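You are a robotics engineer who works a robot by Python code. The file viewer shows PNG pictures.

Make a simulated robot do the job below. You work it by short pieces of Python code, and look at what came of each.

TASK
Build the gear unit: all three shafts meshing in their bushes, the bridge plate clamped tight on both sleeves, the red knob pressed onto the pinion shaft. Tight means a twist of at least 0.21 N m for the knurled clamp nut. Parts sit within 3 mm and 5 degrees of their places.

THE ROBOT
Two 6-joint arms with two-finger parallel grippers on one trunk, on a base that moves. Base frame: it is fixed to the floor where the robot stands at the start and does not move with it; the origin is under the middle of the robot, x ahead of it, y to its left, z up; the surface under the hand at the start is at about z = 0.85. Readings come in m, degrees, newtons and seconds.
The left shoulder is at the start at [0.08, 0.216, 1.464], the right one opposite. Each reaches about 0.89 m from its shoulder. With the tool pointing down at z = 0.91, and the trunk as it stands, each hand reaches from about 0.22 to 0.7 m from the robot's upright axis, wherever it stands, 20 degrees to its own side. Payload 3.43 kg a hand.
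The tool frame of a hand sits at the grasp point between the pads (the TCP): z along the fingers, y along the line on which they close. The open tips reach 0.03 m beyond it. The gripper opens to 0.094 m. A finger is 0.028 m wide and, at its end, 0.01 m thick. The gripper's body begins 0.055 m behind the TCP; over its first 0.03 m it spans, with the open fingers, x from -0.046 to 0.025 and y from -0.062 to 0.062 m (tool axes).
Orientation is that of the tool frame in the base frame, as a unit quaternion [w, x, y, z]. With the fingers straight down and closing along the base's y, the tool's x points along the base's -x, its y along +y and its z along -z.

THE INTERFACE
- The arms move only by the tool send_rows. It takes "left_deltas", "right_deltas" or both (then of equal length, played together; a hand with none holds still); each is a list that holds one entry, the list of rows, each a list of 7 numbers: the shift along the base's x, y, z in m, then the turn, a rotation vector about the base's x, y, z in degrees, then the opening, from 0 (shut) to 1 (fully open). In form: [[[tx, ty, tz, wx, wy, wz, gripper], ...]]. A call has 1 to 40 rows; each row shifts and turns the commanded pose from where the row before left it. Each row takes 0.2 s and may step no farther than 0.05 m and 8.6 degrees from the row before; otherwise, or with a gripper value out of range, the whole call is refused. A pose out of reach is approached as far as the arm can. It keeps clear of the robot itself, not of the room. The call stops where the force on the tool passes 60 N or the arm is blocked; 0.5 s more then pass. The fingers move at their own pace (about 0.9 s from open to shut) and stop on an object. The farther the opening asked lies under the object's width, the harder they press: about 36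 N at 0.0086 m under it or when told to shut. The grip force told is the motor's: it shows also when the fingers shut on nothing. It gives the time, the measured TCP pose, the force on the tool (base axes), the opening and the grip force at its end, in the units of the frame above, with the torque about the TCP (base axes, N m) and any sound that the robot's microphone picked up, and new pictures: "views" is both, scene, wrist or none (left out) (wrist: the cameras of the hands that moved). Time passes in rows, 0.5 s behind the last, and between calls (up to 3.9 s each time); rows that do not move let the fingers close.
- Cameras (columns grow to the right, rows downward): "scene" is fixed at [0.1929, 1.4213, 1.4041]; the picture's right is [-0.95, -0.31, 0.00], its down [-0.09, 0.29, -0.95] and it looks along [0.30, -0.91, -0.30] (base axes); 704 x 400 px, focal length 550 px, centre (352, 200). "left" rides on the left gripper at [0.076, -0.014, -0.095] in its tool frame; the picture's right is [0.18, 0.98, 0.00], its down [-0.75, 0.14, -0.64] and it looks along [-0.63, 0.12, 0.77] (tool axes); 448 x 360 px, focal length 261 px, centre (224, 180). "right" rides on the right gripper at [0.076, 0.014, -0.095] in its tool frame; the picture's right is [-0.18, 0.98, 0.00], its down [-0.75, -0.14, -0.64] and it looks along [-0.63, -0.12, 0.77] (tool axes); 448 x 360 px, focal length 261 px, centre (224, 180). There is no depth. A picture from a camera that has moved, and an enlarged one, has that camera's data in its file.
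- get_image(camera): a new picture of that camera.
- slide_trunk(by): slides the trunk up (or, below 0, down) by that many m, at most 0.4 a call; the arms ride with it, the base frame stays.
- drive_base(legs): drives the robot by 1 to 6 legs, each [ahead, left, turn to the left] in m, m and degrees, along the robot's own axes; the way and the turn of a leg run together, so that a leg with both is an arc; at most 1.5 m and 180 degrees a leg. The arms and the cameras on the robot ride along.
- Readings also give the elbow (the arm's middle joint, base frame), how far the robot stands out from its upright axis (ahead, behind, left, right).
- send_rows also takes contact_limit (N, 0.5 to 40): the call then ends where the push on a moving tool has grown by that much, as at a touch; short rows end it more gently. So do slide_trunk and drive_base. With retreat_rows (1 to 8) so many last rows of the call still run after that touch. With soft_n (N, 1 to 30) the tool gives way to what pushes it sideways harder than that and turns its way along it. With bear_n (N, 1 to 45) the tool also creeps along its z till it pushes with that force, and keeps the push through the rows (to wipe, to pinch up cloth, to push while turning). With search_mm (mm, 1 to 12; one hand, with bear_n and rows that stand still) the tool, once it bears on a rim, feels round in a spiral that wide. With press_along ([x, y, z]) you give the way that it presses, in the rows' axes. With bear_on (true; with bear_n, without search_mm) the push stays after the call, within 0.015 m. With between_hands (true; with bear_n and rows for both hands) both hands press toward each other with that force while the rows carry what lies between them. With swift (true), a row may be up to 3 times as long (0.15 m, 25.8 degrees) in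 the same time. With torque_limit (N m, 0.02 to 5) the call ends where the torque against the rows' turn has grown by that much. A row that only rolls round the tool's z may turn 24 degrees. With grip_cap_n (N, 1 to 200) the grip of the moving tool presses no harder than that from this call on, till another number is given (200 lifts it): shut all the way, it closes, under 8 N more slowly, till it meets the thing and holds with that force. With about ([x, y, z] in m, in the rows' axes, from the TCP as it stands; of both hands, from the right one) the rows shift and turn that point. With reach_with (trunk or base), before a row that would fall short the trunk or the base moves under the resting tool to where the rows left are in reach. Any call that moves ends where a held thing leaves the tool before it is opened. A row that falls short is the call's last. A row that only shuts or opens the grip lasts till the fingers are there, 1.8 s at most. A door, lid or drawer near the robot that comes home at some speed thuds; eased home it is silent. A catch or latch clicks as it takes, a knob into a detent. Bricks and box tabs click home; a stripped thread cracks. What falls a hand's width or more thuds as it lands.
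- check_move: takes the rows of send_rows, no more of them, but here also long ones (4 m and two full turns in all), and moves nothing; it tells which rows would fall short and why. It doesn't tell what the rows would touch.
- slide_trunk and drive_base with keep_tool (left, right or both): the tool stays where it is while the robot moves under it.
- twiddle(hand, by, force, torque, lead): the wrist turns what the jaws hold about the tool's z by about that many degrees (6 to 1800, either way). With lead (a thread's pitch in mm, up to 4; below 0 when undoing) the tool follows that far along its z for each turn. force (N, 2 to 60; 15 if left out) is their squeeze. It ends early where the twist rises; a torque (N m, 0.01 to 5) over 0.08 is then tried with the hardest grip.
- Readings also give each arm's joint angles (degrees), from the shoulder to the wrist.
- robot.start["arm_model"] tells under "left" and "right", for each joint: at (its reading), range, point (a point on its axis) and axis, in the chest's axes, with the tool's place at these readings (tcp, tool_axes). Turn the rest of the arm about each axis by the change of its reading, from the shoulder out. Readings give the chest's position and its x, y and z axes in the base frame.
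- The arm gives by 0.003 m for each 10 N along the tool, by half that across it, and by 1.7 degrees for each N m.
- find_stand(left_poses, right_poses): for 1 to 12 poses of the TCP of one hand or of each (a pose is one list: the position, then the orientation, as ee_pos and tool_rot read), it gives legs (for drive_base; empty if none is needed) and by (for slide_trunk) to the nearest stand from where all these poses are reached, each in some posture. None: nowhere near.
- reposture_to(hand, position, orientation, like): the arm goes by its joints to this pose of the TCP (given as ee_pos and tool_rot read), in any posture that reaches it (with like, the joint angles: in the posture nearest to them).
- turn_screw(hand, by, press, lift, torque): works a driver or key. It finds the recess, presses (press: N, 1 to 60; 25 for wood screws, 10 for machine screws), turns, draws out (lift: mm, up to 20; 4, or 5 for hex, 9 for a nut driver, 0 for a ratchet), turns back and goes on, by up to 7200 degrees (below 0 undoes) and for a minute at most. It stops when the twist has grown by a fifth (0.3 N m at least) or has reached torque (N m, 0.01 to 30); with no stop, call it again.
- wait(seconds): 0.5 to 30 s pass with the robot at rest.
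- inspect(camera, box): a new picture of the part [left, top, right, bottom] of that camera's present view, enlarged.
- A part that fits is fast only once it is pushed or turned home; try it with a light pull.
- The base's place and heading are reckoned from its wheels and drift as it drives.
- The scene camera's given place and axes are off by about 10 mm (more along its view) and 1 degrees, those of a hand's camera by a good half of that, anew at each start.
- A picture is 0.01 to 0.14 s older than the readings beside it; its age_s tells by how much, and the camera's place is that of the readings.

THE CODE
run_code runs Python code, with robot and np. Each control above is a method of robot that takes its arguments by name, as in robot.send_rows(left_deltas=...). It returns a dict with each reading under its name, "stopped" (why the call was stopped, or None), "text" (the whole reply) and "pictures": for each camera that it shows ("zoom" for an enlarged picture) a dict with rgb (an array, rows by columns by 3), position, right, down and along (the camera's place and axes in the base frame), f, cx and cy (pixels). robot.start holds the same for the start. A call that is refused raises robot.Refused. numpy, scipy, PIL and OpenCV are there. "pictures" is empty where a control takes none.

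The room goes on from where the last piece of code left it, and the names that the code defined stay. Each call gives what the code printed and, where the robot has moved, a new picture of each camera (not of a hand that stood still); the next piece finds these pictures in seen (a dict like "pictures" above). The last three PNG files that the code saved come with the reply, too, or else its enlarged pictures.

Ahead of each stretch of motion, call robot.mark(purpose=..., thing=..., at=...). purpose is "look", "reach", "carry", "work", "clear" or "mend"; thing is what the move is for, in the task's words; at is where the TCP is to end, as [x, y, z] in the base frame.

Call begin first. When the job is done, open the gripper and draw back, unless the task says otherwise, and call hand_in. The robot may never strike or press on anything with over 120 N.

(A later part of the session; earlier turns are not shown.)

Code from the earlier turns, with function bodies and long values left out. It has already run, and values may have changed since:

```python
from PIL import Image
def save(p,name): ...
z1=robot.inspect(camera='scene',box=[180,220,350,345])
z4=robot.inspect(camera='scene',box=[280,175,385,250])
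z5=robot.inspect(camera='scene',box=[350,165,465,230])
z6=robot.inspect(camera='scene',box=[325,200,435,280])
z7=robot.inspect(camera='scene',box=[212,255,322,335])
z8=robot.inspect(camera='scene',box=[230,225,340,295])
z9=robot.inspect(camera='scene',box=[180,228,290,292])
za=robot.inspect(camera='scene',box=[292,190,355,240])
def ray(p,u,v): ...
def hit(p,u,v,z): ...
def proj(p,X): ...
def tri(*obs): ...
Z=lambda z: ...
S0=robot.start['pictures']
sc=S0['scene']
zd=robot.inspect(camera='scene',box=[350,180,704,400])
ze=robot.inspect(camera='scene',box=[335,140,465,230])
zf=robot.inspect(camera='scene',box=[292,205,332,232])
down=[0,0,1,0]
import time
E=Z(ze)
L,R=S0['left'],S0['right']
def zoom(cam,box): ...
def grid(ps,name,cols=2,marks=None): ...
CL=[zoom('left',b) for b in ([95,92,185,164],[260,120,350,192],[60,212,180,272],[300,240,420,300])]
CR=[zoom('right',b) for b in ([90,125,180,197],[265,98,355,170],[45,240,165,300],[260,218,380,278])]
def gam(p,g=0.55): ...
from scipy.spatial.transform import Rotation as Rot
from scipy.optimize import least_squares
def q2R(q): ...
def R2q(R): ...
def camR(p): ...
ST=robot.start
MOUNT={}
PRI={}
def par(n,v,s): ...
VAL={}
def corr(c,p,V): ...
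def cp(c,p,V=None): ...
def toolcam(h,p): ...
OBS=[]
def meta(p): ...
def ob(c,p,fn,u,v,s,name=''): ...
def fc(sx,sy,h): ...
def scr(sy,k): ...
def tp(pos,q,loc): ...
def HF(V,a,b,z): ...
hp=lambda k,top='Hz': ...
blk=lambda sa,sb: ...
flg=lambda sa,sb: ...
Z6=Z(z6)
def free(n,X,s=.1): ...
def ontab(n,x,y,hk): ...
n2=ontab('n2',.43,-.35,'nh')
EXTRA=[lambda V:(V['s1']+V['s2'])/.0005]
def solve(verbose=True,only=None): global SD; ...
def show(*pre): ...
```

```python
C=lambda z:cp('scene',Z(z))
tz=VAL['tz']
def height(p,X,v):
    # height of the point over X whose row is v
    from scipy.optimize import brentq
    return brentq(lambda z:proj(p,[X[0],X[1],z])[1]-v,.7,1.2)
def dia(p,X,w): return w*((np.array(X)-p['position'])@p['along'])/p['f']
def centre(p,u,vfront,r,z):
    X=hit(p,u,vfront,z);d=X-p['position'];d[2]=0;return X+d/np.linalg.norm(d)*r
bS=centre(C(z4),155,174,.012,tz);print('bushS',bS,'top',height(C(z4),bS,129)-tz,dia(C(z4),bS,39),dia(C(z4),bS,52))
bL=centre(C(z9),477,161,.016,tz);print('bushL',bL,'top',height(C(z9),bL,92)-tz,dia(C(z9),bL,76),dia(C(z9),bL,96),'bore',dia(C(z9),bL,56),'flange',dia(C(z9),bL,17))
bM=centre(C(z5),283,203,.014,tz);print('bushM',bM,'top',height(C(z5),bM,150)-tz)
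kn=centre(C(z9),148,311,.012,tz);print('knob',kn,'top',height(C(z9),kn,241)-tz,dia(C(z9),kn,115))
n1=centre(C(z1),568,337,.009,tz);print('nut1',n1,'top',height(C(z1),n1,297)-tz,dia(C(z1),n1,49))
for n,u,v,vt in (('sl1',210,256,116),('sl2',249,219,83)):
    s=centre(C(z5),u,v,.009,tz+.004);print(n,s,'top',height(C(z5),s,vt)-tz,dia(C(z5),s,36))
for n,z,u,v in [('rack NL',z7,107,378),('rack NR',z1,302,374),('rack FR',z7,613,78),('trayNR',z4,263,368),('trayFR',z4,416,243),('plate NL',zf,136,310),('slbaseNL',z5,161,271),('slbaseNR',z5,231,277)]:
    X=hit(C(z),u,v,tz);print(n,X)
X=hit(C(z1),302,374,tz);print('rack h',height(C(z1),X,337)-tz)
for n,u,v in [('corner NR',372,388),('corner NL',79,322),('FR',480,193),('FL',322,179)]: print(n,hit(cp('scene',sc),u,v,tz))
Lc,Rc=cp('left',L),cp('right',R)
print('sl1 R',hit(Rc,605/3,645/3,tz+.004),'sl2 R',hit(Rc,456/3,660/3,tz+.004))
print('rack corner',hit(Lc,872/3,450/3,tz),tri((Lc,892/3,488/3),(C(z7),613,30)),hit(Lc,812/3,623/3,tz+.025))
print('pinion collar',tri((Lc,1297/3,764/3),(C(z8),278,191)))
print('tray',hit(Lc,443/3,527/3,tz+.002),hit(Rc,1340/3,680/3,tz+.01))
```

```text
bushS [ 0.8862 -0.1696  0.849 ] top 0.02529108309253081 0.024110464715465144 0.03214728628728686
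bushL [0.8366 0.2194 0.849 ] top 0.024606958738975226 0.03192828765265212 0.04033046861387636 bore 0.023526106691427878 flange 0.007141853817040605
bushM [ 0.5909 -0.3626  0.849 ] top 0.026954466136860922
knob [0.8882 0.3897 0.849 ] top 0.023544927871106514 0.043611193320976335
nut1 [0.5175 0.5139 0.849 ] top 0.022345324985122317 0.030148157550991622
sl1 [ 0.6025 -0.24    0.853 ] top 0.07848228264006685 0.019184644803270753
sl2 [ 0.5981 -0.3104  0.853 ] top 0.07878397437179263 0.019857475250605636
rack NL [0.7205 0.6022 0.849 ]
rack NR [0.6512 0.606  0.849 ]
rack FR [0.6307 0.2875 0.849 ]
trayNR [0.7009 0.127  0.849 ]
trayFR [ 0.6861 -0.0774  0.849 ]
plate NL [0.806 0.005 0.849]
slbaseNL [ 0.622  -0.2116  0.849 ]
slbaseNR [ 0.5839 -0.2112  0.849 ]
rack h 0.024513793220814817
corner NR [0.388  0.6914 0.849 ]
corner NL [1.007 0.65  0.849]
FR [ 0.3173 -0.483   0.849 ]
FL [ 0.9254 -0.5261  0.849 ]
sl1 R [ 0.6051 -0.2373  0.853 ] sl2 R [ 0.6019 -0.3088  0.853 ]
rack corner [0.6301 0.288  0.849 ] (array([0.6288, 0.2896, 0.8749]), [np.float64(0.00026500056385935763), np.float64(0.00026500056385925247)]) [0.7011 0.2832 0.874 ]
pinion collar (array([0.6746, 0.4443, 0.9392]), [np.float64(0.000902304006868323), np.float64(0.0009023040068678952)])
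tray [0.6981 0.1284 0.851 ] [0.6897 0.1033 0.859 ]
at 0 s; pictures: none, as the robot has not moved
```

```python
def onrack(p,u,v):
    o,d=ray(p,u,v);a=np.array([.6653,.2864]);b=np.array([.6858,.604])-a
    t=np.linalg.solve(np.array([d[:2],-b]).T,a-o[:2]);return o+d*t[0]
for n,z,u,v,w in [('comp top',z8,410,53,50),('comp collar',z8,412,90,81),('comp small top',z8,414,146,116),('comp big top',z8,416,194,238),
   ('pin top',z8,273,115,38),('pin collar',z8,278,191,88),('pin gear top',z8,285,302,143),
   ('out top',z7,237,86,45),('out collar',z7,239,123,86),('out gear top',z7,243,180,248)]:
    X=onrack(C(z),u,v);print(n,X,'h',round(X[2]-tz,4),'dia',round(dia(C(z),X,w),4))
par('Px',.78,.1);par('Py',-.13,.1);par('Pz',.87,.03);par('Pr0',0,.1);par('Pr1',.3,.3);par('Pr2',0,.3)
par('pl',.15,.02);par('pw',.022,.01);par('pt',.012,.005)
def PR(V): return Rot.from_euler('yxz',[V['Pr1'],V['Pr0'],V['Pr2']]).as_matrix()
def PF(V,a,b,z): return np.array([V['Px'],V['Py'],V['Pz']])+PR(V)@np.array([b,a,z])
pc=lambda sa,sb,k:(lambda V:PF(V,sa*V['pl'],sb*V['pw'],-k*V['pt']))
ph=lambda k:(lambda V:PF(V,V[k],0,0))
A=Z(za);F=Z(zf)
nP0=len(OBS)
for p,fn,u,v in [(F,pc(1,1,0),122,259),(F,pc(1,-1,0),337,222),(F,pc(1,-1,1),353,273),(F,pc(1,1,1),136,310),(A,pc(-1,1,0),444,42),(F,ph('s1'),267.5,211),(F,ph('a1'),398,118),(A,ph('a2'),357,132),(A,ph('a3'),422,86),(A,ph('s2'),483,42)]:
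    ob('scene',p,fn,u,v,1.5,'plate')
EXTRA.append(lambda V:(pc(1,1,1)(V)[2]-V['tz'])/.0005);EXTRA.append(lambda V:(pc(-1,1,1)(V)[2]-V['tz'])/.0005)
solve();show('P','p','a','s1','H','tz')
print(np.degrees([VAL['Pr0'],VAL['Pr1'],VAL['Pr2']]))
for sa in (1,-1):
    for sb in (1,-1): print(sa,sb,pc(sa,sb,0)(VAL),pc(sa,sb,1)(VAL))
```

```text
comp top [0.6684 0.334  0.9552] h 0.1062 dia 0.02
comp collar [0.6684 0.3338 0.9393] h 0.0902 dia 0.0326
comp small top [0.6684 0.3343 0.9152] h 0.0662 dia 0.0469
comp big top [0.6684 0.3346 0.8943] h 0.0453 dia 0.0967
pin top [0.6755 0.444  0.97  ] h 0.121 dia 0.014
pin collar [0.6755 0.4438 0.9396] h 0.0906 dia 0.0327
pin gear top [0.6754 0.4436 0.8945] h 0.0455 dia 0.0537
out top [0.6825 0.5528 0.9547] h 0.1057 dia 0.0174
out collar [0.6825 0.5534 0.9393] h 0.0903 dia 0.0334
out gear top [0.6826 0.5537 0.9151] h 0.0661 dia 0.097
cost 31.1011813081886 n 114
   right_tool3 [-0.4261 -6.143 ]
tz=849.0±1.9  Hx=522.5±0.5  Hy=93.9±0.5  Hw=-63.3±2.0  Hz=25.0±1.7  s1=131.9±0.4  a1=68.9±0.6  a2=-0.2±1.1  a3=-66.3±1.2  Px=775.7±2.6  Py=-143.0±5.5  Pz=866.2±1.8  Pr0=-0.1±1.9  Pr1=268.1±6.8  Pr2=-60.9±3.0  pl=149.8±0.8  pw=25.0±0.3  pt=10.9±0.3
[-0.0067 15.3638 -3.4879]
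1 1 [0.8088 0.0051 0.8596] [0.8059 0.0052 0.849 ]
1 -1 [0.7608 0.008  0.8728] [0.7579 0.0082 0.8622]
-1 1 [ 0.7906 -0.294   0.8596] [ 0.7877 -0.2938  0.849 ]
-1 -1 [ 0.7425 -0.2911  0.8728] [ 0.7396 -0.2909  0.8623]
at 0 s; pictures: none, as the robot has not moved
```

```python
for x in (.76,.80,.83,.86,.9):
    r=robot.find_stand(left_poses=[[x,.3,.885]+down],right_poses=[[x,-.13,.885]+down]);print(x,r['text'].replace('\n',' '))
TL=cp('left',toolcam('left',L))
def hitplane(p,u,v,ax,val):
    o,d=ray(p,u,v);return o+d*(val-o[ax])/d[ax]
for u,v in [(183,635),(1198,760),(50,850),(1310,952),(1275,972)]:
    print(hitplane(TL,u/3,v/3,0,VAL['sx']-.0005))
for u,v in [(273,380),(320,375),(1030,490),(1060,505),(380,302),(120,578)]:
    print('finger',hitplane(TL,u/3,v/3,0,.014))
cs=cp('scene',sc)
for u,v in [(490,400),(500,390),(520,383),(540,382),(570,388),(595,398)]:
    print([hit(cs,u,v,z)[:2] for z in (.2,.25,.3,.35)])
o,d=ray(cp('scene',Z(zd)),243,287)
for y in (-.42,-.45): print('shelf',o+d*(y-o[1])/d[1])
```

```text
0.76 legs: None by: None
0.8 legs: None by: None
0.83 legs: None by: None
0.86 legs: None by: None
0.9 legs: None by: None
[ 0.024  -0.0465 -0.055 ]
[ 0.024   0.0465 -0.0553]
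[ 0.024  -0.0463 -0.0736]
[ 0.024   0.0463 -0.0731]
[ 0.024   0.042  -0.0749]
finger [ 0.014  -0.0609  0.0001]
finger [ 0.014  -0.0556  0.0034]
finger [0.014  0.0563 0.0036]
finger [0.014  0.0605 0.0007]
finger [ 0.014  -0.0542  0.0293]
finger [ 0.014  -0.0609 -0.0406]
[array([ 0.2277, -0.2217]), array([ 0.2259, -0.153 ]), array([ 0.2241, -0.0844]), array([ 0.2223, -0.0157])]
[array([ 0.1982, -0.2868]), array([ 0.1977, -0.2155]), array([ 0.1972, -0.1441]), array([ 0.1966, -0.0727])]
[array([ 0.1328, -0.3474]), array([ 0.135 , -0.2735]), array([ 0.1372, -0.1996]), array([ 0.1394, -0.1257])]
[array([ 0.0652, -0.3732]), array([ 0.0702, -0.2982]), array([ 0.0752, -0.2233]), array([ 0.0803, -0.1483])]
[array([-0.034 , -0.3664]), array([-0.0248, -0.2917]), array([-0.0156, -0.217 ]), array([-0.0065, -0.1423])]
[array([-0.1111, -0.332 ]), array([-0.0987, -0.2587]), array([-0.0864, -0.1854]), array([-0.074 , -0.1122])]
shelf [ 0.391  -0.42    0.2961]
shelf [ 0.3943 -0.45    0.2781]
at 0 s; pictures: scene
```

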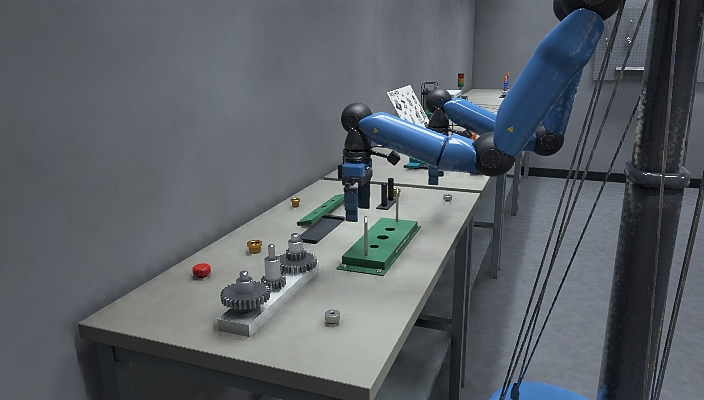

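```python
from scipy.spatial.transform import Slerp
from scipy.interpolate import PchipInterpolator
import cv2
CUR={k:ST[k] for k in ST if k not in('pictures','arm_model')}
GRIP={'left':1.0,'right':1.0}
def upd(r):
    for k in r:
        if k not in('pictures',): CUR[k]=r[k]
    return r
def pos(h): return np.array(CUR[h+'_ee_pos'],float)
def rot(h): return q2R(CUR[h+'_tool_rot'])
RD=np.diag([-1.,1,-1])
def Rz(a): return Rot.from_euler('z',a,degrees=True).as_matrix()
def Ry(a): return Rot.from_euler('y',a,degrees=True).as_matrix()
def Rx(a): return Rot.from_euler('x',a,degrees=True).as_matrix()
def RT(yaw,tilt=0): return Rz(yaw)@Ry(-tilt)@RD
def yawof(h):
    y=rot(h)[:,1];return np.degrees(np.arctan2(-y[0],y[1]))
def path(h,wps,R1=None,g=None,n=None,step=.035,rspan=(0,1),gspan=(0,1),dstep=6.5):
    """rows along a smooth curve through waypoints, eased at both ends"""
    P=np.array([pos(h)]+[np.array(w,float) for w in wps])
    seg=np.maximum(np.linalg.norm(np.diff(P,axis=0),axis=1),1e-6);s=np.r_[0,np.cumsum(seg)];Lt=s[-1];s=s/Lt
    f=PchipInterpolator(s,P,axis=0)
    R0=rot(h);R1=R0 if R1 is None else R1
    rv=Rot.from_matrix(R1@R0.T).as_rotvec(degrees=True);ang=np.linalg.norm(rv)
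    if n is None: n=int(max(2,np.ceil(1.25*Lt/step),np.ceil(1.25*ang/dstep/(rspan[1]-rspan[0]))))
    t=np.arange(n+1)/n;e=0.5*t+0.5*(3*t*t-2*t**3)
    Q=f(e);g0=GRIP[h];g1=g0 if g is None else g
    fr=np.clip((e-rspan[0])/(rspan[1]-rspan[0]),0,1);fg=np.clip((e-gspan[0])/(gspan[1]-gspan[0]),0,1)
    return [list(map(float,np.r_[Q[i+1]-Q[i],rv*(fr[i+1]-fr[i]),g0+(g1-g0)*fg[i+1]])) for i in range(n)]
def rep(r,hs=('left','right')):
    print('t',r.get('time_s'),'stopped:',r.get('stopped'))
    for h in hs:
        if h+'_ee_pos' in r:
            z=rot(h)[:,2]
            print(h,pos(h),'yaw %.1f'%yawof(h),'zaxis',z,'F',r[h+'_wrist_force'],'T',r[h+'_wrist_torque'],'w',r[h+'_width'],'gf',r[h+'_finger_force'])
    print('chest',CUR['chest position'],'base',CUR['robot x, y, heading'])
    for l in r['text'].split('\n'):
        if not l.startswith(('left_','right_','time_s','trunk travel','robot x','stands out','chest')): print('>',l)
def send(left=None,right=None,**kw):
    a={}
    if left is not None: a['left_deltas']=[left]
    if right is not None: a['right_deltas']=[right]
    r=upd(robot.send_rows(**a,**kw))
    for h,x in(('left',left),('right',right)):
        if x is not None: GRIP[h]=x[-1][6]
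    rep(r,[h for h,x in(('left',left),('right',right)) if x is not None]);return r
def chk(left=None,right=None):
    a={}
    if left is not None: a['left_deltas']=[left]
    if right is not None: a['right_deltas']=[right]
    r=robot.check_move(**a);print(r['text']);return r
W=lambda w:w/.094
rr=path('right',[[.586,-.366,.975]],RT(40),W(.056),n=10)
ll=path('left',[[.54,.215,1.025],[.44,.38,1.003]],RT(0),n=10)
chk(ll,rr)
```

```text
left hand would fall short: row 4, 6 (row 4: joint 5 at its end (1 is at the shoulder); short by 0.012 m and 0.0 degrees; another posture of the arm reaches the last pose; with reach_with the robot looks for a place from which the rows are in reach)
at 0 s; pictures: scene
```

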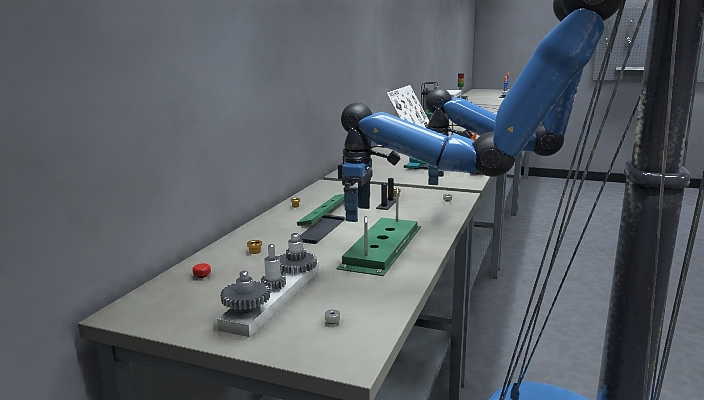

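```python
def armq(h,P,R,base=None,cz=None):
    """rough planar check: shoulder-wrist distance and wrist pitch"""
    b=base or CUR['robot x, y, heading'];cz=cz or CUR['chest position'][2]
    sh=np.array([b[0],b[1],cz])+Rz(b[2])@np.array([.081,.2156*(1 if h=='left' else -1),0])
    w=np.array(P)-R[:,2]*.205-sh;r=np.hypot(w[0],w[1]);D=np.linalg.norm(w);L1,L2=.3641,.3196
    if D>L1+L2: return dict(r=round(r,3),D=round(D,3),pitch=None)
    a=np.arctan2(w[2],r)-np.arccos((L1*L1+D*D-L2*L2)/(2*L1*D))
    e=np.array([L1*np.cos(a),L1*np.sin(a)]);el=np.arctan2(w[2]-e[1],r-e[0])+np.radians(6.65)
    fa=np.array([np.cos(el)*w[0]/r,np.cos(el)*w[1]/r,np.sin(el)])
    return dict(r=round(r,3),D=round(D,3),pitch=round(float(np.degrees(np.arccos(fa@R[:,2]))),1),elbow_z=round(cz+e[1],3))
print(armq('left',pos('left'),rot('left')),armq('right',pos('right'),rot('right')))
ll=path('left',[[.54,.215,1.022],[.45,.39,1.02]],RT(15,14),n=10,rspan=(0,.8))
r=chk(ll,rr)
if 'fall short' not in r['text'].split('\n')[0] or 'no row' in r['text']:
    robot.mark(purpose='reach',thing='middle-sized bush',at=[.591,-.363,.899])
    r=send(ll,rr,views='both')
```

```text
{'r': np.float64(0.479), 'D': np.float64(0.545), 'pitch': 108.2, 'elbow_z': np.float64(1.139)} {'r': np.float64(0.348), 'D': np.float64(0.435), 'pitch': 114.9, 'elbow_z': np.float64(1.102)}
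every row is in reach
t 3.0 stopped: None
left [0.4509 0.3887 1.0191] yaw 15.0 zaxis [ 0.2338  0.0647 -0.9701] F [-0.2, -0.1, 0.5] T [0.0, -0.04, 0.01] w 0.094 gf 0.0
right [ 0.5871 -0.3645  0.9751] yaw 40.1 zaxis [-0.0012 -0.0026 -1.    ] F [-0.3, 0.9, -0.5] T [0.01, -0.04, -0.02] w 0.0559 gf 0.1
chest [0.0014, -0.0001, 1.4635] base [-0.0009, -0.0006, 0.1]
> left joints allow a turn about the tool's z of: [160.0, -180.0]
> right joints allow a turn about the tool's z of: [220.0, -110.0]
at 3 s; pictures: scene, right, left
```

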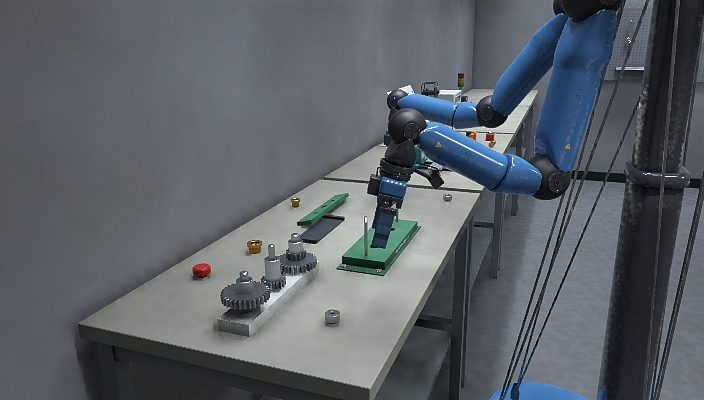

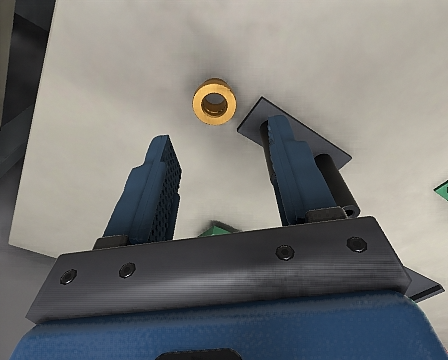

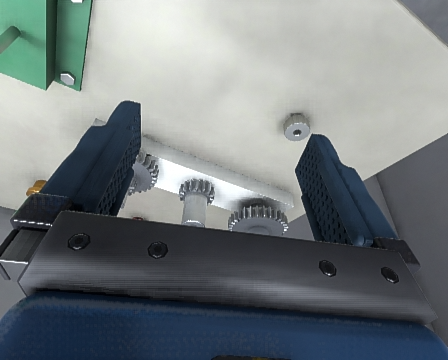

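```python
from scipy.ndimage import map_coordinates,gaussian_filter
def mountchk(h,p):
    Rt=rot(h);print(h,'mount',Rt.T@(np.array(p['position'])-pos(h)),Rot.from_matrix((Rt.T@camR(p))@MOUNT[h][0].T).as_rotvec(degrees=True))
for h in('left','right'): mountchk(h,seen[h])
def zoomat(cam,X,half=40,full=None):
    p=cp(cam,full or seen[cam]);u,v=proj(p,X);H,Wd=p['rgb'].shape[:2];hw=half*Wd/H
    l=int(np.clip(u-hw,0,Wd-2*hw));t=int(np.clip(v-half,0,H-2*half))
    return zoom(cam,[l,t,l+int(2*hw),t+2*half])
def cpts(c,r,n=None,th=None):
    n=np.array([0,0,1.]) if n is None else np.array(n,float)
    a=np.array([1.,0,0]);a=a-n*(a@n);a/=np.linalg.norm(a);b=np.cross(n,a)
    th=np.radians(np.arange(0,360,4)) if th is None else np.radians(th)
    return np.array(c)+r*(np.outer(np.cos(th),a)+np.outer(np.sin(th),b))
def projN(p,X):
    d=np.array(X)-p['position'];a=d@p['along'];return np.c_[p['cx']+p['f']*(d@p['right'])/a,p['cy']+p['f']*(d@p['down'])/a]
def fitc(cam,p,c,r,arc=(0,360),srch=(12,5,3),n=None,fixr=False,draw=None,sign=0):
    """fit a circle in the plane through c; arc in degrees measured from the direction toward the camera"""
    q=cp(cam,p);im=gaussian_filter(p['rgb'].astype(float),(1,1,0));c=np.array(c,float)
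    nn=np.array([0,0,1.]) if n is None else np.array(n,float)
    a=np.array([1.,0,0]);a=a-nn*(a@nn);a/=np.linalg.norm(a);b=np.cross(nn,a)
    d=q['position']-c;t0=np.degrees(np.arctan2(d@b,d@a))
    arcs=[arc] if np.isscalar(arc[0]) else arc
    th=np.concatenate([np.arange(x,y,3) for x,y in arcs])+t0
    for S in srch:
        U=projN(q,cpts(c,r,nn,th));T=projN(q,cpts(c,r,nn,th+.5))-U;N=np.c_[T[:,1],-T[:,0]];N/=np.linalg.norm(N,axis=1)[:,None]
        N*=np.sign(np.sum(N*(U-proj(q,c)),1))[:,None]
        s=np.arange(-S,S+.01,.25);E=[]
        for u,m in zip(U,N):
            P=u+np.outer(s,m)
            if P.min()<1 or P[:,0].max()>im.shape[1]-1 or P[:,1].max()>im.shape[0]-1: continue
            v=np.array([map_coordinates(im[...,k],[P[:,1]-.5,P[:,0]-.5],order=1) for k in range(3)])
            gr=np.gradient(v,axis=1);g=np.linalg.norm(gr,axis=0)
            if sign: g=g*(np.sign(gr.sum(0))==sign)
            g=gaussian_filter(g,1.5)*np.exp(-.5*(s/(1.5*S))**2);E.append(P[np.argmax(g)])
        E=np.array(E);X=[]
        for e in E:
            o,dd=ray(q,*e);X.append(o+dd*((c-o)@nn)/(dd@nn))
        X=np.array(X)-c;xy=np.c_[X@a,X@b];px=((c-q['position'])@q['along'])/q['f']
        f=lambda z:(np.linalg.norm(xy-z[:2],axis=1)-(r if fixr else z[2]))/px
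        s_=least_squares(f,[0,0,r],loss='cauchy',f_scale=.7,x_scale=px)
        c=c+a*s_.x[0]+b*s_.x[1];r=r if fixr else s_.x[2];res=np.median(np.abs(f(s_.x)))
    if draw is not None:
        for e in E: cv2.circle(draw,(int(e[0]*8-4),int(e[1]*8-4)),6,(255,0,255),-1,cv2.LINE_AA,3)
        for e in projN(q,cpts(c,r,nn,np.arange(0,360,12))): cv2.circle(draw,(int(e[0]*8-4),int(e[1]*8-4)),6,(0,255,255),-1,cv2.LINE_AA,3)
    return dict(c=c,r=r,uv=proj(q,c),res=res,p=p,cam=cam)
def pr(n,f): print(n,f['c'],'D %.2f'%(f['r']*2000),'res %.2f'%f['res'])
def cpy(p): return np.ascontiguousarray(p['rgb'].copy())
RM=seen['right'];LP=seen['left']
tz=VAL['tz']
c0=hit(cp('right',RM),214.5,104,tz+.025);p=zoomat('right',c0,35);im=cpy(p)
fM=fitc('right',p,c0,.018,draw=im,arc=(50,310));pr('M outer',fM)
fMi=fitc('right',p,fM['c'],.0105,draw=im);pr('M inner',fMi)
c1=hit(cp('left',LP),297,131,tz+.02);p2=zoomat('left',c1,30);im2=cpy(p2)
fn1=fitc('left',p2,c1,.004,draw=im2,srch=(6,3));pr('nut1',fn1)
p3=zoom('right',[225,85,385,213]);p4=zoom('left',[0,0,130,104])
grid([{'rgb':im},{'rgb':im2},gam(p3,.7),p4],'a.png')
```

```text
left mount [ 0.0773 -0.0149 -0.0954] [-0.0026  0.0322 -0.2347]
right mount [ 0.0753  0.0124 -0.095 ] [0.039  0.0397 0.1251]
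M outer [ 0.5965 -0.3677  0.874 ] D 34.99 res 0.23
M inner [ 0.5965 -0.3677  0.874 ] D 21.74 res 0.02
nut1 [0.517  0.5066 0.869 ] D 6.60 res 0.74
at 3 s; pictures: a.png
```

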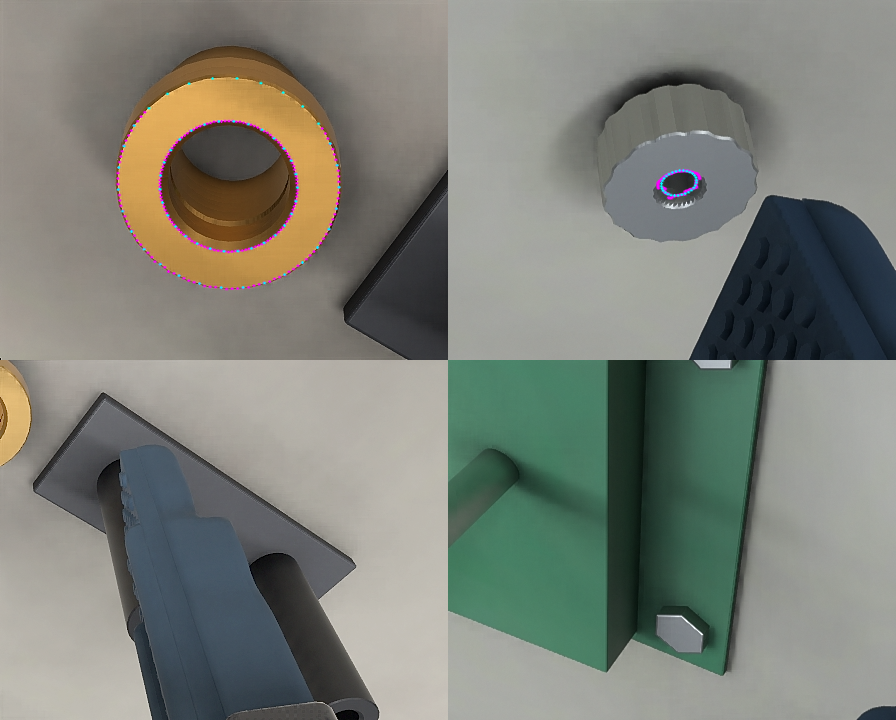

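```python
for h in('left','right'):
    print(h,r['pictures'][h]['position'],seen[h]['position'],r['pictures'][h]['along'],seen[h]['along']);mountchk(h,r['pictures'][h])
g=robot.get_image(camera='right');print(g['text']);print(g.keys(),g['pictures']['right']['position'])
print(r['text'])
print(repr(r['pictures']['right']['position']),r['right_ee_pos'])
```

```text
left [0.36   0.3488 1.0929] [0.36   0.3488 1.0929] [ 0.7388  0.3244 -0.5907] [ 0.7388  0.3244 -0.5907]
left mount [ 0.0773 -0.0149 -0.0954] [-0.0026  0.0322 -0.2347]
right [ 0.5216 -0.4033  1.0703] [ 0.5216 -0.4033  1.0703] [ 0.5571  0.3124 -0.7695] [ 0.5571  0.3124 -0.7695]
right mount [ 0.0753  0.0124 -0.095 ] [0.039  0.0397 0.1251]
taken
dict_keys(['stopped', 'text', 'taken', 'pictures']) [ 0.5216 -0.4033  1.0703]
time_s: 3.0
left_ee_pos: [0.4509, 0.3887, 1.0191]
left_tool_rot: [0.121, -0.129, 0.984, 0.017]
left_wrist_force: [-0.2, -0.1, 0.5]
left_wrist_torque: [0.0, -0.04, 0.01]
left_width: 0.094
left_finger_force: 0.0
left_joint angles: [26.3, 3.8, 0.0, 113.8, 2.6, -103.9, -10.3]
left_elbow: [0.1351, 0.2412, 1.1031]
right_ee_pos: [0.5871, -0.3645, 0.9751]
right_tool_rot: [-0.001, -0.343, 0.939, -0.001]
right_wrist_force: [-0.3, 0.9, -0.5]
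right_wrist_torque: [0.01, -0.04, -0.02]
right_width: 0.0559
right_finger_force: 0.1
right_joint angles: [16.2, 29.3, 0.0, 69.9, -0.2, -99.3, -56.3]
right_elbow: [0.2807, -0.2716, 1.1697]
left joints allow a turn about the tool's z of: [160.0, -180.0]
right joints allow a turn about the tool's z of: [220.0, -110.0]
trunk travel left (down, up): [-0.795, 0.045]
robot x, y, heading: [-0.0009, -0.0006, 0.1]
stands out: [0.638, 0.332, 0.452, 0.423]
chest position: [0.0014, -0.0001, 1.4635]
chest axes: [[1.0, 0.0, -0.0002], [0.0, 1.0, -0.0001], [0.0002, 0.0001, 1.0]]
array([ 0.5216, -0.4033,  1.0703]) [0.5871, -0.3645, 0.9751]
at 3 s; pictures: none, as the robot has not moved
```

```python
for h,s in(('left',1),('right',-1)):
    al=np.array([-.6315,s*.1176,.7664]);al/=np.linalg.norm(al);ri=np.array([s*.1831,.9831,0]);ri-=al*(ri@al);ri/=np.linalg.norm(ri)
    MOUNT[h]=(np.array([ri,np.cross(al,ri),al]).T,np.array([.0763,-s*.0142,-.095]))
def tcp_of(h,p):
    Rt=camR(p)@MOUNT[h][0].T;return np.array(p['position'])-Rt@MOUNT[h][1],Rt
for i,o in enumerate(OBS):
    if '_tool' in o[5]: OBS[i]=(o[0],meta(toolcam(o[0],o[1])),)+o[2:]
OBS[:]=[o for o in OBS if o[5] not in('scL','scR')]
def tpc(h,p,loc):
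    P,Rt=tcp_of(h,p);X=P+Rt@np.array(loc);return lambda V:X
for loc,uv in (([-.014,.055,.03],(111,362)),([.014,.055,.03],(163,366)),([-.014,-.047,.03],(167,303)),([.014,-.047,.03],(215,307))):
    ob('scene',Z(ze),tpc('left',L,loc),*uv,2.5,'scL')
for loc,uv in (([-.014,.055,.03],(479,199)),([.014,.055,.03],(521,202))):
    ob('scene',Z(ze),tpc('right',R,loc),*uv,2.5,'scR')
par('zero',0,1e-6);par('bh',.025,.002)
sC=ontab('sC',.584,-.211,'zero');ob('right',p3,sC,355,203,2.5,'sC');ob('right',R,sC,654/3,600/3,.7,'sC0');ob('scene',Z(z5),sC,231,277,1.5,'sCs')
tcn=ontab('tc',.925,-.526,'zero');ob('right',RM,tcn,8,243,1,'tc');ob('scene',Z(z4),tcn,288,24,2,'tcs')
ob('left',p4,blk(1,1),159,311,2.5,'Lb');ob('left',p4,flg(1,1),277,315,2.5,'Lf');ob('left',p4,hp('s1'),50,110,3,'Ls')
n1f=ontab('n1',.517,.51,'nh');ob('left',p2,n1f,231,186,3,'n1');ob('scene',Z(z1),n1f,567,297,1.2,'n1s')
bMf=ontab('bM',.596,-.367,'bh');ob('right',p,bMf,*fMi['uv'],3,'bM');ob('scene',Z(z5),bMf,277,151,3,'bMs')
solve();show()
for h in('left','right'):
    P,Rt=tcp_of(h,seen[h]);print(h,P,pos(h),Rt[:,2])
f=fitc('right',p,bMf(VAL),.018,arc=(50,310));pr('M',f)
```

```text
cost 45.20948032783439 n 138
   right_tool3 [-0.9135 -6.3839]
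scene_t0=9.1±2.6  scene_r0=12.7±1.7  scene_t1=7.1±2.4  scene_r1=8.0±1.8  scene_t2=-4.5±4.9  scene_r2=19.3±2.2  left_t0=-1.1±0.4  left_r0=-13.3±2.7  left_t1=0.3±0.5  left_r1=4.2±2.3  left_t2=-5.7±0.8  left_r2=-3.3±1.1  right_t0=0.4±0.4  right_r0=-5.1±2.9  right_t1=-1.4±0.5  right_r1=6.5±2.5  right_t2=-11.0±0.8  right_r2=4.1±1.3  wx=14.0±0.2  fy=47.4±0.3  zt=29.7±0.5  sx=25.3±0.8  sz=-63.9±0.6  sa=38.8±0.6  sb=21.3±0.3  tz=850.5±0.9  Hx=522.6±0.4  Hy=94.4±0.3  Hw=-63.6±1.7  Hz=24.9±0.7  Sz=125.5±0.9  s1=132.1±0.4  s2=-132.3±0.4  a1=69.0±0.5  a2=-0.1±1.1  a3=-66.4±1.2  bl=155.1±0.4  bw=54.8±0.3  fl=179.8±0.5  fw=59.8±0.4  fz=2.3±0.8  nh=18.5±0.9  n2x=414.5±0.8  n2y=-362.6±1.3  Px=777.1±1.5  Py=-143.8±2.5  Pz=867.7±1.0  Pr0=-0.2±1.7  Pr1=266.1±6.4  Pr2=-60.7±2.7  pl=150.1±0.7  pw=25.1±0.2  pt=11.0±0.3  zero=0.0±0.0  bh=24.7±1.3  sCx=584.8±0.8  sCy=-210.1±0.9  tcx=931.1±2.2  tcy=-520.9±1.7  n1x=519.1±0.8  n1y=509.4±0.8  bMx=596.6±0.8  bMy=-368.2±0.6
left [0.4498 0.3881 1.0192] [0.4509 0.3887 1.0191] [ 0.2327  0.0659 -0.9703]
right [ 0.5889 -0.3656  0.9749] [ 0.5871 -0.3645  0.9751] [-0.0029 -0.0046 -1.    ]
M [ 0.5966 -0.3682  0.8752] D 35.08 res 0.24
at 3 s; pictures: none, as the robot has not moved
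```

```python
LAST={'left':seen['left'],'right':seen['right']}
def off(h):
    return tcp_of(h,LAST[h])[0]-pos(h)
def go(h,wps,R1=None,g=None,views='wrist',kw={},**k):
    o=off(h);rows=path(h,[np.array(w)-o for w in wps],R1,g,**k)
    r=send(**{h:rows},views=views,**kw)
    if h in r['pictures']:
        LAST[h]=r['pictures'][h];P,Rt=tcp_of(h,LAST[h]);print('camTCP',P,'z',Rt[:,2],'want',np.array(wps[-1]))
    return r
r=go('right',[[.5962,-.368,.935],[.5966,-.3682,.8995]],RT(40),W(.052),n=6)
def intool(h,p): return cp(h,toolcam(h,p))
c0=bMf(VAL);p=zoomat('right',c0,50,LAST['right']);im=cpy(p)
f=fitc('right',p,c0,.0175,draw=im,arc=(50,310));pr('M outer',f)
fi=fitc('right',p,f['c'],.0109,draw=im);pr('M inner',fi)
Image.fromarray(im).save('a.png')
```

```text
t 4.8 stopped: None
right [ 0.5941 -0.3659  0.8998] yaw 40.1 zaxis [ 0.  0. -1.] F [0.0, -0.3, 0.4] T [0.01, -0.02, -0.01] w 0.0559 gf 0.1
chest [0.0014, -0.0002, 1.4635] base [-0.0009, -0.0006, 0.1]
> right joints allow a turn about the tool's z of: [220.0, -110.0]
camTCP [ 0.5942 -0.3668  0.899 ] z [-0.002  -0.0004 -1.    ] want [ 0.5966 -0.3682  0.8995]
M outer [ 0.5944 -0.367   0.8752] D 35.06 res 0.35
M inner [ 0.5944 -0.367   0.8752] D 21.74 res 0.02
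at 5 s; pictures: scene, right, a.png
```

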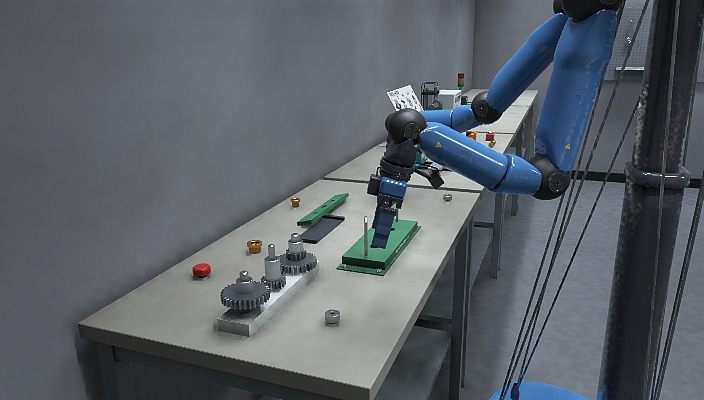

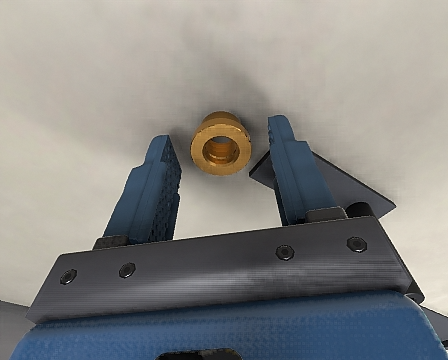

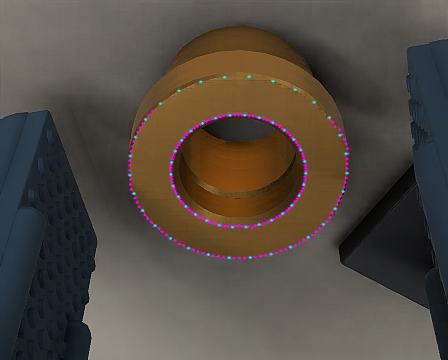

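```python
def grip(h,g,**kw):
    return send(**{h:[[0,0,0,0,0,0,float(g)]]},**kw)
def fused(h,p):
    """picture p with its camera pose averaged with the hand reading"""
    P,Rt=tcp_of(h,p);P2=(P+pos(h))/2;R2=Rot.from_matrix([Rt,rot(h)]).mean().as_matrix()
    Rc=R2@MOUNT[h][0];q=dict(p);q.update(position=P2+R2@MOUNT[h][1],right=Rc[:,0],down=Rc[:,1],along=Rc[:,2]);return q
_zoom=zoom
def zoom(cam,box):
    p=robot.inspect(camera=cam,box=[int(b) for b in box])['pictures']['zoom']
    return fused(cam,p) if cam!='scene' else p
def full(cam):
    p=robot.get_image(camera=cam)['pictures'][cam]
    return fused(cam,p) if cam!='scene' else p
def tcp(h): return tcp_of(h,LAST[h])
def go(h,wps,R1=None,g=None,kw={},**k):
    o=off(h);rows=path(h,[np.array(w)-o for w in wps],R1,g,**k)
    r=send(**{h:rows},**kw);look(h,np.array(wps[-1]));return r
def look(h,want=None):
    LAST[h]=full(h);P,Rt=tcp(h);print('fusedTCP',P,'z',Rt[:,2],'want',want)
r=grip('right',0);look('right')
if .028<CUR['right_width']<.037:
    robot.mark(purpose='carry',thing='middle-sized bush',at=[.518,.028,.906])
    P=tcp('right')[0]
    r=go('right',[P+[0,0,.05],[.594,-.33,.995],[.60,-.2,.998],[.595,-.02,.985],[.54,.046,.96]],RT(40),step=.042)
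```

```text
t 5.8 stopped: None
right [ 0.5939 -0.3662  0.8997] yaw 40.1 zaxis [-0.0026  0.0012 -1.    ] F [-0.6, -0.7, 0.7] T [0.0, 0.03, -0.03] w 0.035 gf 35.7
chest [0.0012, -0.0001, 1.4635] base [-0.0009, -0.0006, 0.1]
> right joints allow a turn about the tool's z of: [220.0, -110.0]
fusedTCP [ 0.594  -0.3667  0.8993] z [-0.0026  0.0004 -1.    ] want None
t 8.3 stopped: stopped in row 11 (right hand): the held thing left the tool; the commanded pose is now the measured one
right [ 0.6002 -0.1413  0.997 ] yaw 39.8 zaxis [ 0.0019  0.0007 -1.    ] F [0.3, -0.7, 0.1] T [0.0, 0.02, 0.01] w 0.0002 gf 27.9
chest [0.0005, -0.0022, 1.4638] base [-0.0009, -0.0006, 0.1]
> right joints allow a turn about the tool's z of: [200.0, -140.0]
> heard: thud
> stopped in row 11 (right hand): the held thing left the tool; the commanded pose is now the measured one
fusedTCP [ 0.6005 -0.1416  0.9972] z [ 0.0022  0.0004 -1.    ] want [0.54  0.046 0.96 ]
at 8 s; pictures: scene, right
```

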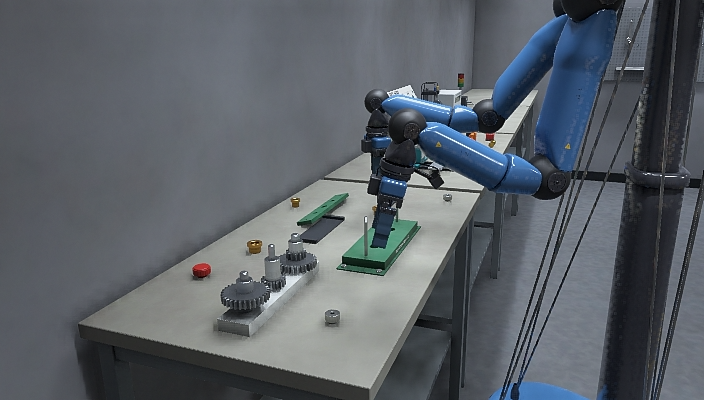

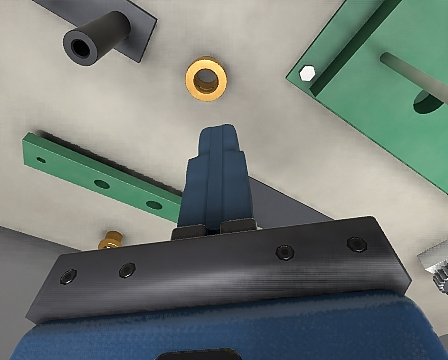

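```python
RP=LAST['right'];q=cp('right',RP);tz=VAL['tz']
c0=hit(q,206,80,tz+.0247);p=zoomat('right',c0,35,RP);im=cpy(p)
f=fitc('right',p,c0,.0175,draw=im,arc=(50,310));pr('M outer',f)
fi=fitc('right',p,f['c'],.0109,draw=im);pr('M inner',fi)
ps=zoom('right',[30,0,170,112]);ims=cpy(ps)
c1=hit(q,80,48,tz+.0785);fs=fitc('right',ps,c1,.01,draw=ims,arc=(60,300),srch=(8,4));pr('sleeve1 top',fs)
pp=zoom('right',[10,110,190,254]);ph_=zoom('right',[278,0,448,136])
grid([{'rgb':im},gam({'rgb':ims},.7),pp,ph_],'a.png')
print(tri((cp('right',ps),*fs['uv']),(C(z5),210,116)))
s=zoom('scene',[350,165,465,230]);save(s,'b.png')
print(np.cumsum(np.array(path('right',[[.6,-.1,1]]))[:,:3],0))
```

```text
M outer [ 0.6022 -0.1557  0.8752] D 34.96 res 0.24
M inner [ 0.6022 -0.1557  0.8752] D 21.72 res 0.01
sleeve1 top [ 0.6027 -0.2366  0.929 ] D 19.93 res 0.06
(array([ 0.6022, -0.2362,  0.9301]), [np.float64(6.449012147635594e-05), np.float64(6.449012147643696e-05)])
[[-0.0001  0.0207  0.0015]
 [-0.0002  0.0413  0.003 ]]
at 8 s; pictures: a.png, b.png
```

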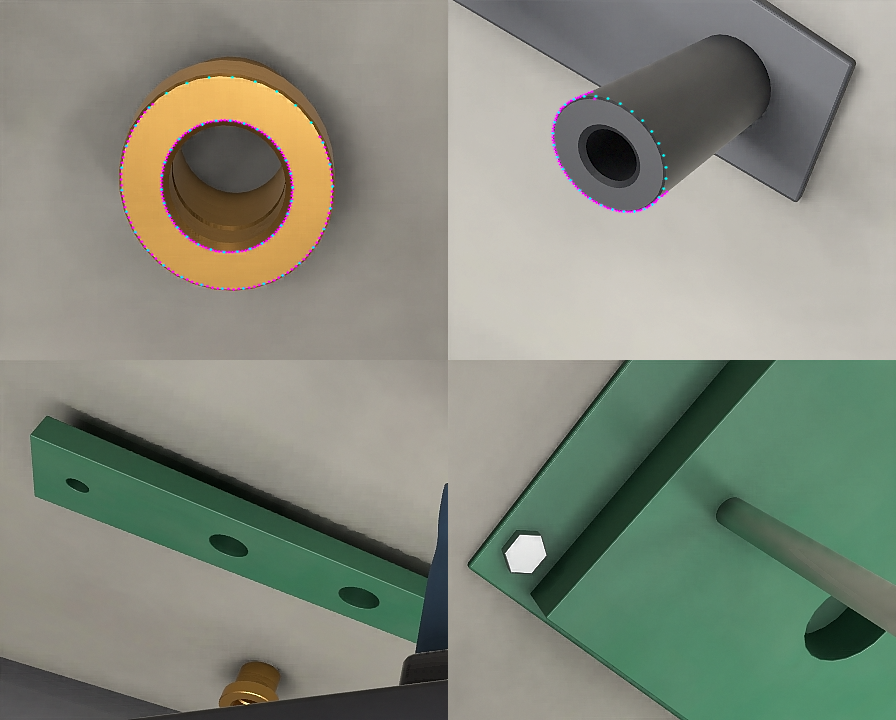

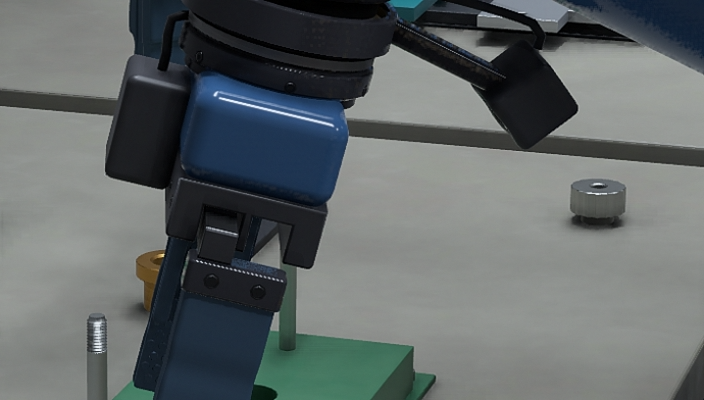

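```python
IMS={}
def newim(name,st=.0008,sr=.09):
    for i in range(3): par(f'im{name}_t{i}',0,st);par(f'im{name}_r{i}',0,np.radians(sr))
    return name
def withim(name,p,fn):
    o=np.array(p['position'])
    def g(V):
        d=fn(V)-o;r=np.array([V[f'im{name}_r{i}'] for i in range(3)]);t=np.array([V[f'im{name}_t{i}'] for i in range(3)])
        return o+d-t-np.cross(r,d)
    return g
def obi(name,c,p,fn,u,v,s,n=''): ob(c,p,withim(name,p,fn),u,v,s,name+'_'+n)
# give the earlier hand pictures their own pose noise
grp={}
for i,o in enumerate(OBS):
    if o[0]!='scene' and '_tool' not in o[5]:
        k=o[0][0]+str(int(round(o[1]['position'][0]*100)))
        if k not in grp: grp[k]=newim(k,.001,.12)
        OBS[i]=(o[0],o[1],withim(k,o[1],o[2]))+o[3:]
print(grp)
k=newim('d1')
for fn,u,v in [(pc(-1,-1,0),31,75),(pc(-1,1,0),35,136),(pc(-1,-1,1),48,56),(ph('s2'),77.5,125.5),(ph('a3'),228.5,185.5),(ph('a2'),359,237.5)]: obi(k,'right',pp,fn,u,v,1.2,'pl')
for fn,u,v in [(flg(-1,1),20,205),(blk(-1,1),100,257),(hp('s2'),283,151)]: obi(k,'right',ph_,fn,u,v,1.5,'ho')
par('slh',.079,.003);sl1=ontab('sl1',.602,-.236,'slh');obi(k,'right',ps,sl1,*fs['uv'],1,'sl');ob('scene',Z(z5),sl1,210,116,1.2,'sl1s')
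bM2=ontab('bN',.602,-.156,'bh');obi(k,'right',p,bM2,*fi['uv'],1,'bM2')
t0=time.time();solve();print(time.time()-t0);show('right','left','tz','H','P','p','a','s','b','imd1')
robot.mark(purpose='mend',thing='middle-sized bush',at=[.602,-.156,.893])
B=fi['c']
r=go('right',[[B[0],B[1],.945],[B[0],B[1],.8932]],RT(40),W(.056),n=9,gspan=(0,.3))
def bushin(h,D,Di,z0,name='a.png',xy=(0,0),half=55):
    """top face of a bush near the fingers, in the tool frame; its distance comes from its known size"""
    P,Rt=tcp(h);c0=P+Rt@np.array([xy[0],xy[1],z0]);p=zoomat(h,c0,half,LAST[h]);im=cpy(p)
    f=fitc(h,p,c0,Di/2,srch=(16,8,4,3),draw=im);o=cp(h,p)['position']
    c=o+(f['c']-o)*Di/(2*f['r'])
    Image.fromarray(im).save(name)
    P,Rt=tcp_of(h,p);print('in tool',Rt.T@(c-P),'world',c,'res %.2f'%f['res']);return Rt.T@(c-P)
b=bushin('right',.035,.02173,.018)
```

```text
{'l48': 'l48', 'r35': 'r35', 'r52': 'r52', 'l36': 'l36'}
cost 44.73148297496434 n 162
   right_tool3 [-0.4536 -6.0012]
2.466374397277832
scene_t0=8.2±2.7  scene_r0=12.1±1.6  scene_t1=6.3±2.4  scene_r1=8.6±1.9  scene_t2=-3.1±4.8  scene_r2=17.8±2.0  left_t0=-1.2±0.4  left_r0=-13.0±3.0  left_t1=0.3±0.5  left_r1=4.6±2.5  left_t2=-5.6±0.9  left_r2=-3.6±1.3  right_t0=0.5±0.4  right_r0=-4.2±3.1  right_t1=-1.4±0.6  right_r1=5.4±2.5  right_t2=-10.9±0.9  right_r2=3.9±1.3  sx=25.0±0.8  sz=-63.7±0.8  sa=38.9±0.6  sb=21.3±0.3  tz=850.6±0.9  Hx=522.9±0.5  Hy=94.0±0.6  Hw=-63.4±2.1  Hz=24.8±0.7  s1=131.8±0.5  s2=-132.0±0.5  a1=68.7±0.5  a2=-0.5±0.7  a3=-66.5±0.7  bl=154.8±0.5  bw=54.7±0.3  Px=776.2±1.1  Py=-141.7±1.1  Pz=867.9±0.9  Pr0=-0.2±1.6  Pr1=267.8±5.8  Pr2=-61.6±2.7  pl=149.4±0.6  pw=25.0±0.2  pt=11.1±0.2  bh=24.5±1.3  sCx=584.8±0.9  sCy=-210.3±1.1  bMx=596.3±1.1  bMy=-368.2±1.1  imd1_t0=0.1±0.6  imd1_r0=0.3±1.5  imd1_t1=0.3±0.7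  imd1_r1=-0.5±1.4  imd1_t2=0.5±0.7  imd1_r2=-0.1±1.4  slh=79.4±0.8  sl1x=602.6±0.8  sl1y=-236.2±0.9  bNx=602.6±0.8  bNy=-155.5±0.8
t 10.5 stopped: None
right [ 0.6031 -0.1539  0.8915] yaw 40.2 zaxis [ 0.0019  0.0007 -1.    ] F [0.3, -0.6, 0.3] T [0.04, -0.01, -0.02] w 0.0563 gf 0.1
chest [0.0001, -0.0008, 1.4626] base [-0.0009, -0.0006, 0.1]
> right joints allow a turn about the tool's z of: [200.0, -130.0]
fusedTCP [ 0.603  -0.1549  0.892 ] z [ 0.0004  0.0007 -1.    ] want [ 0.6022 -0.1557  0.8932]
in tool [0.0015 0.0004 0.0172] world [ 0.6016 -0.1555  0.8749] res 0.02
at 11 s; pictures: scene, right, a.png
```

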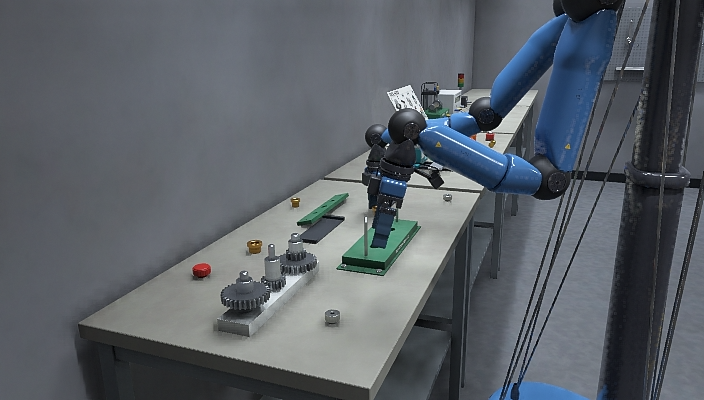

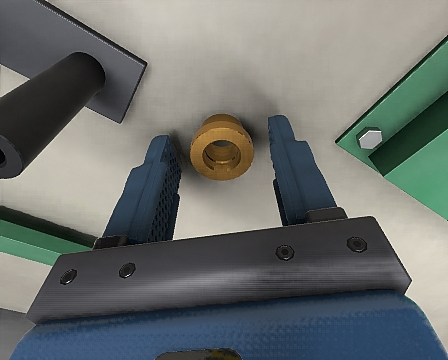

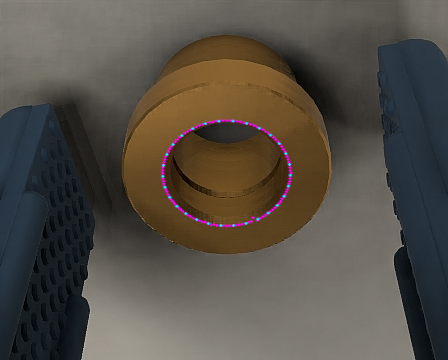

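```python
r=grip('right',0);look('right');b0=bushin('right',.035,.02173,.0172,'a.png')
robot.mark(purpose='carry',thing='middle-sized bush',at=[.518,.028,.899])
P=tcp('right')[0]
r=go('right',[P+[0,.002,.025],[.603,-.125,.945]],RT(40),n=5)
b1=bushin('right',.035,.02173,.0172,'b.png')
```

```text
t 11.5 stopped: None
right [ 0.6028 -0.1553  0.8915] yaw 40.2 zaxis [ 0.  0. -1.] F [-0.3, 0.3, 1.0] T [0.0, 0.01, 0.01] w 0.0352 gf 36.1
chest [0.0003, -0.0008, 1.4626] base [-0.0009, -0.0006, 0.1]
> right joints allow a turn about the tool's z of: [200.0, -130.0]
fusedTCP [ 0.6024 -0.1549  0.8923] z [-0.0001  0.0007 -1.    ] want None
in tool [0.0003 0.     0.0166] world [ 0.6022 -0.1551  0.8757] res 0.01
t 12.9 stopped: None
right [ 0.604  -0.1236  0.9457] yaw 40.1 zaxis [ 0.0019  0.0007 -1.    ] F [0.4, -0.2, 0.0] T [0.01, -0.01, -0.01] w 0.0352 gf 35.9
chest [0.0002, -0.0004, 1.4626] base [-0.0009, -0.0006, 0.1]
> right joints allow a turn about the tool's z of: [200.0, -140.0]
fusedTCP [ 0.6038 -0.1238  0.9456] z [-0.0001  0.0001 -1.    ] want [ 0.603 -0.125  0.945]
in tool [ 0.0001 -0.      0.0169] world [ 0.6038 -0.1239  0.9287] res 0.21
at 13 s; pictures: scene, right, a.png, b.png
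```

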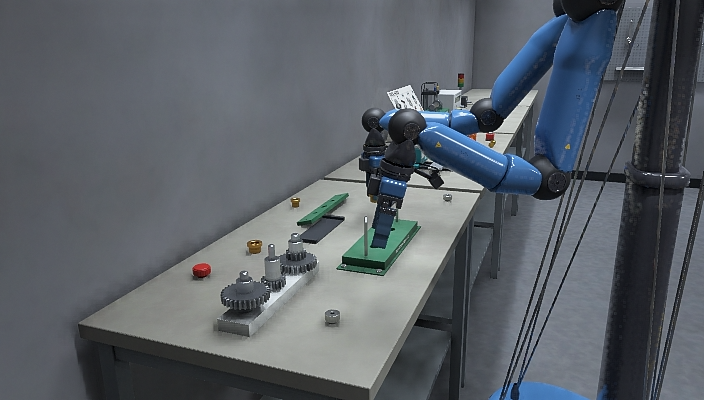

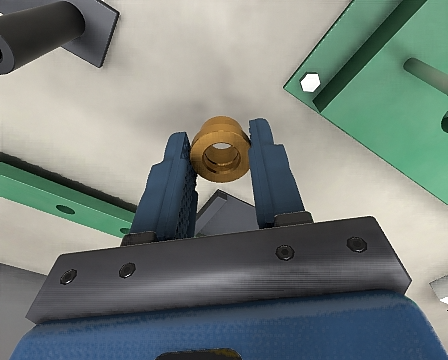

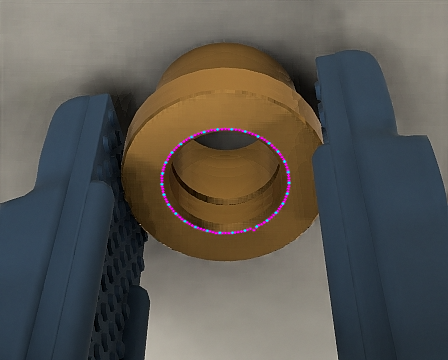

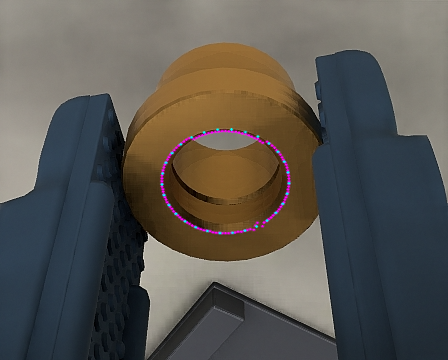

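```python
h3=hp('a3')(VAL);print(h3)
r=go('right',[[.59,-.025,.947],[h3[0]+.012,h3[1]+.010,.943]],RT(40),step=.035)
b1=bushin('right',.035,.02173,.0172,'b.png')
p=zoomat('right',h3,45,LAST['right']);im=cpy(p)
fh=fitc('right',p,h3,.014,draw=im,arc=(-120,120),srch=(16,8,4,3));pr('h3',fh);Image.fromarray(im).save('a.png')
```

```text
[0.5187 0.0277 0.8754]
t 14.8 stopped: None
right [0.5295 0.0361 0.9414] yaw 39.5 zaxis [ 0.  0. -1.] F [-0.1, -0.8, -0.4] T [-0.02, -0.01, 0.0] w 0.0352 gf 36.0
chest [-0.0002, -0.0007, 1.4626] base [-0.0009, -0.0006, 0.1]
> right joints allow a turn about the tool's z of: [180.0, -160.0]
fusedTCP [0.5298 0.0361 0.9417] z [ 0.0012 -0.0009 -1.    ] want [0.5307 0.0377 0.943 ]
in tool [ 0.0003 -0.      0.0166] world [0.5296 0.0358 0.9252] res 0.03
h3 [0.5194 0.0285 0.8754] D 28.65 res 0.24
at 15 s; pictures: scene, right, b.png, a.png
```

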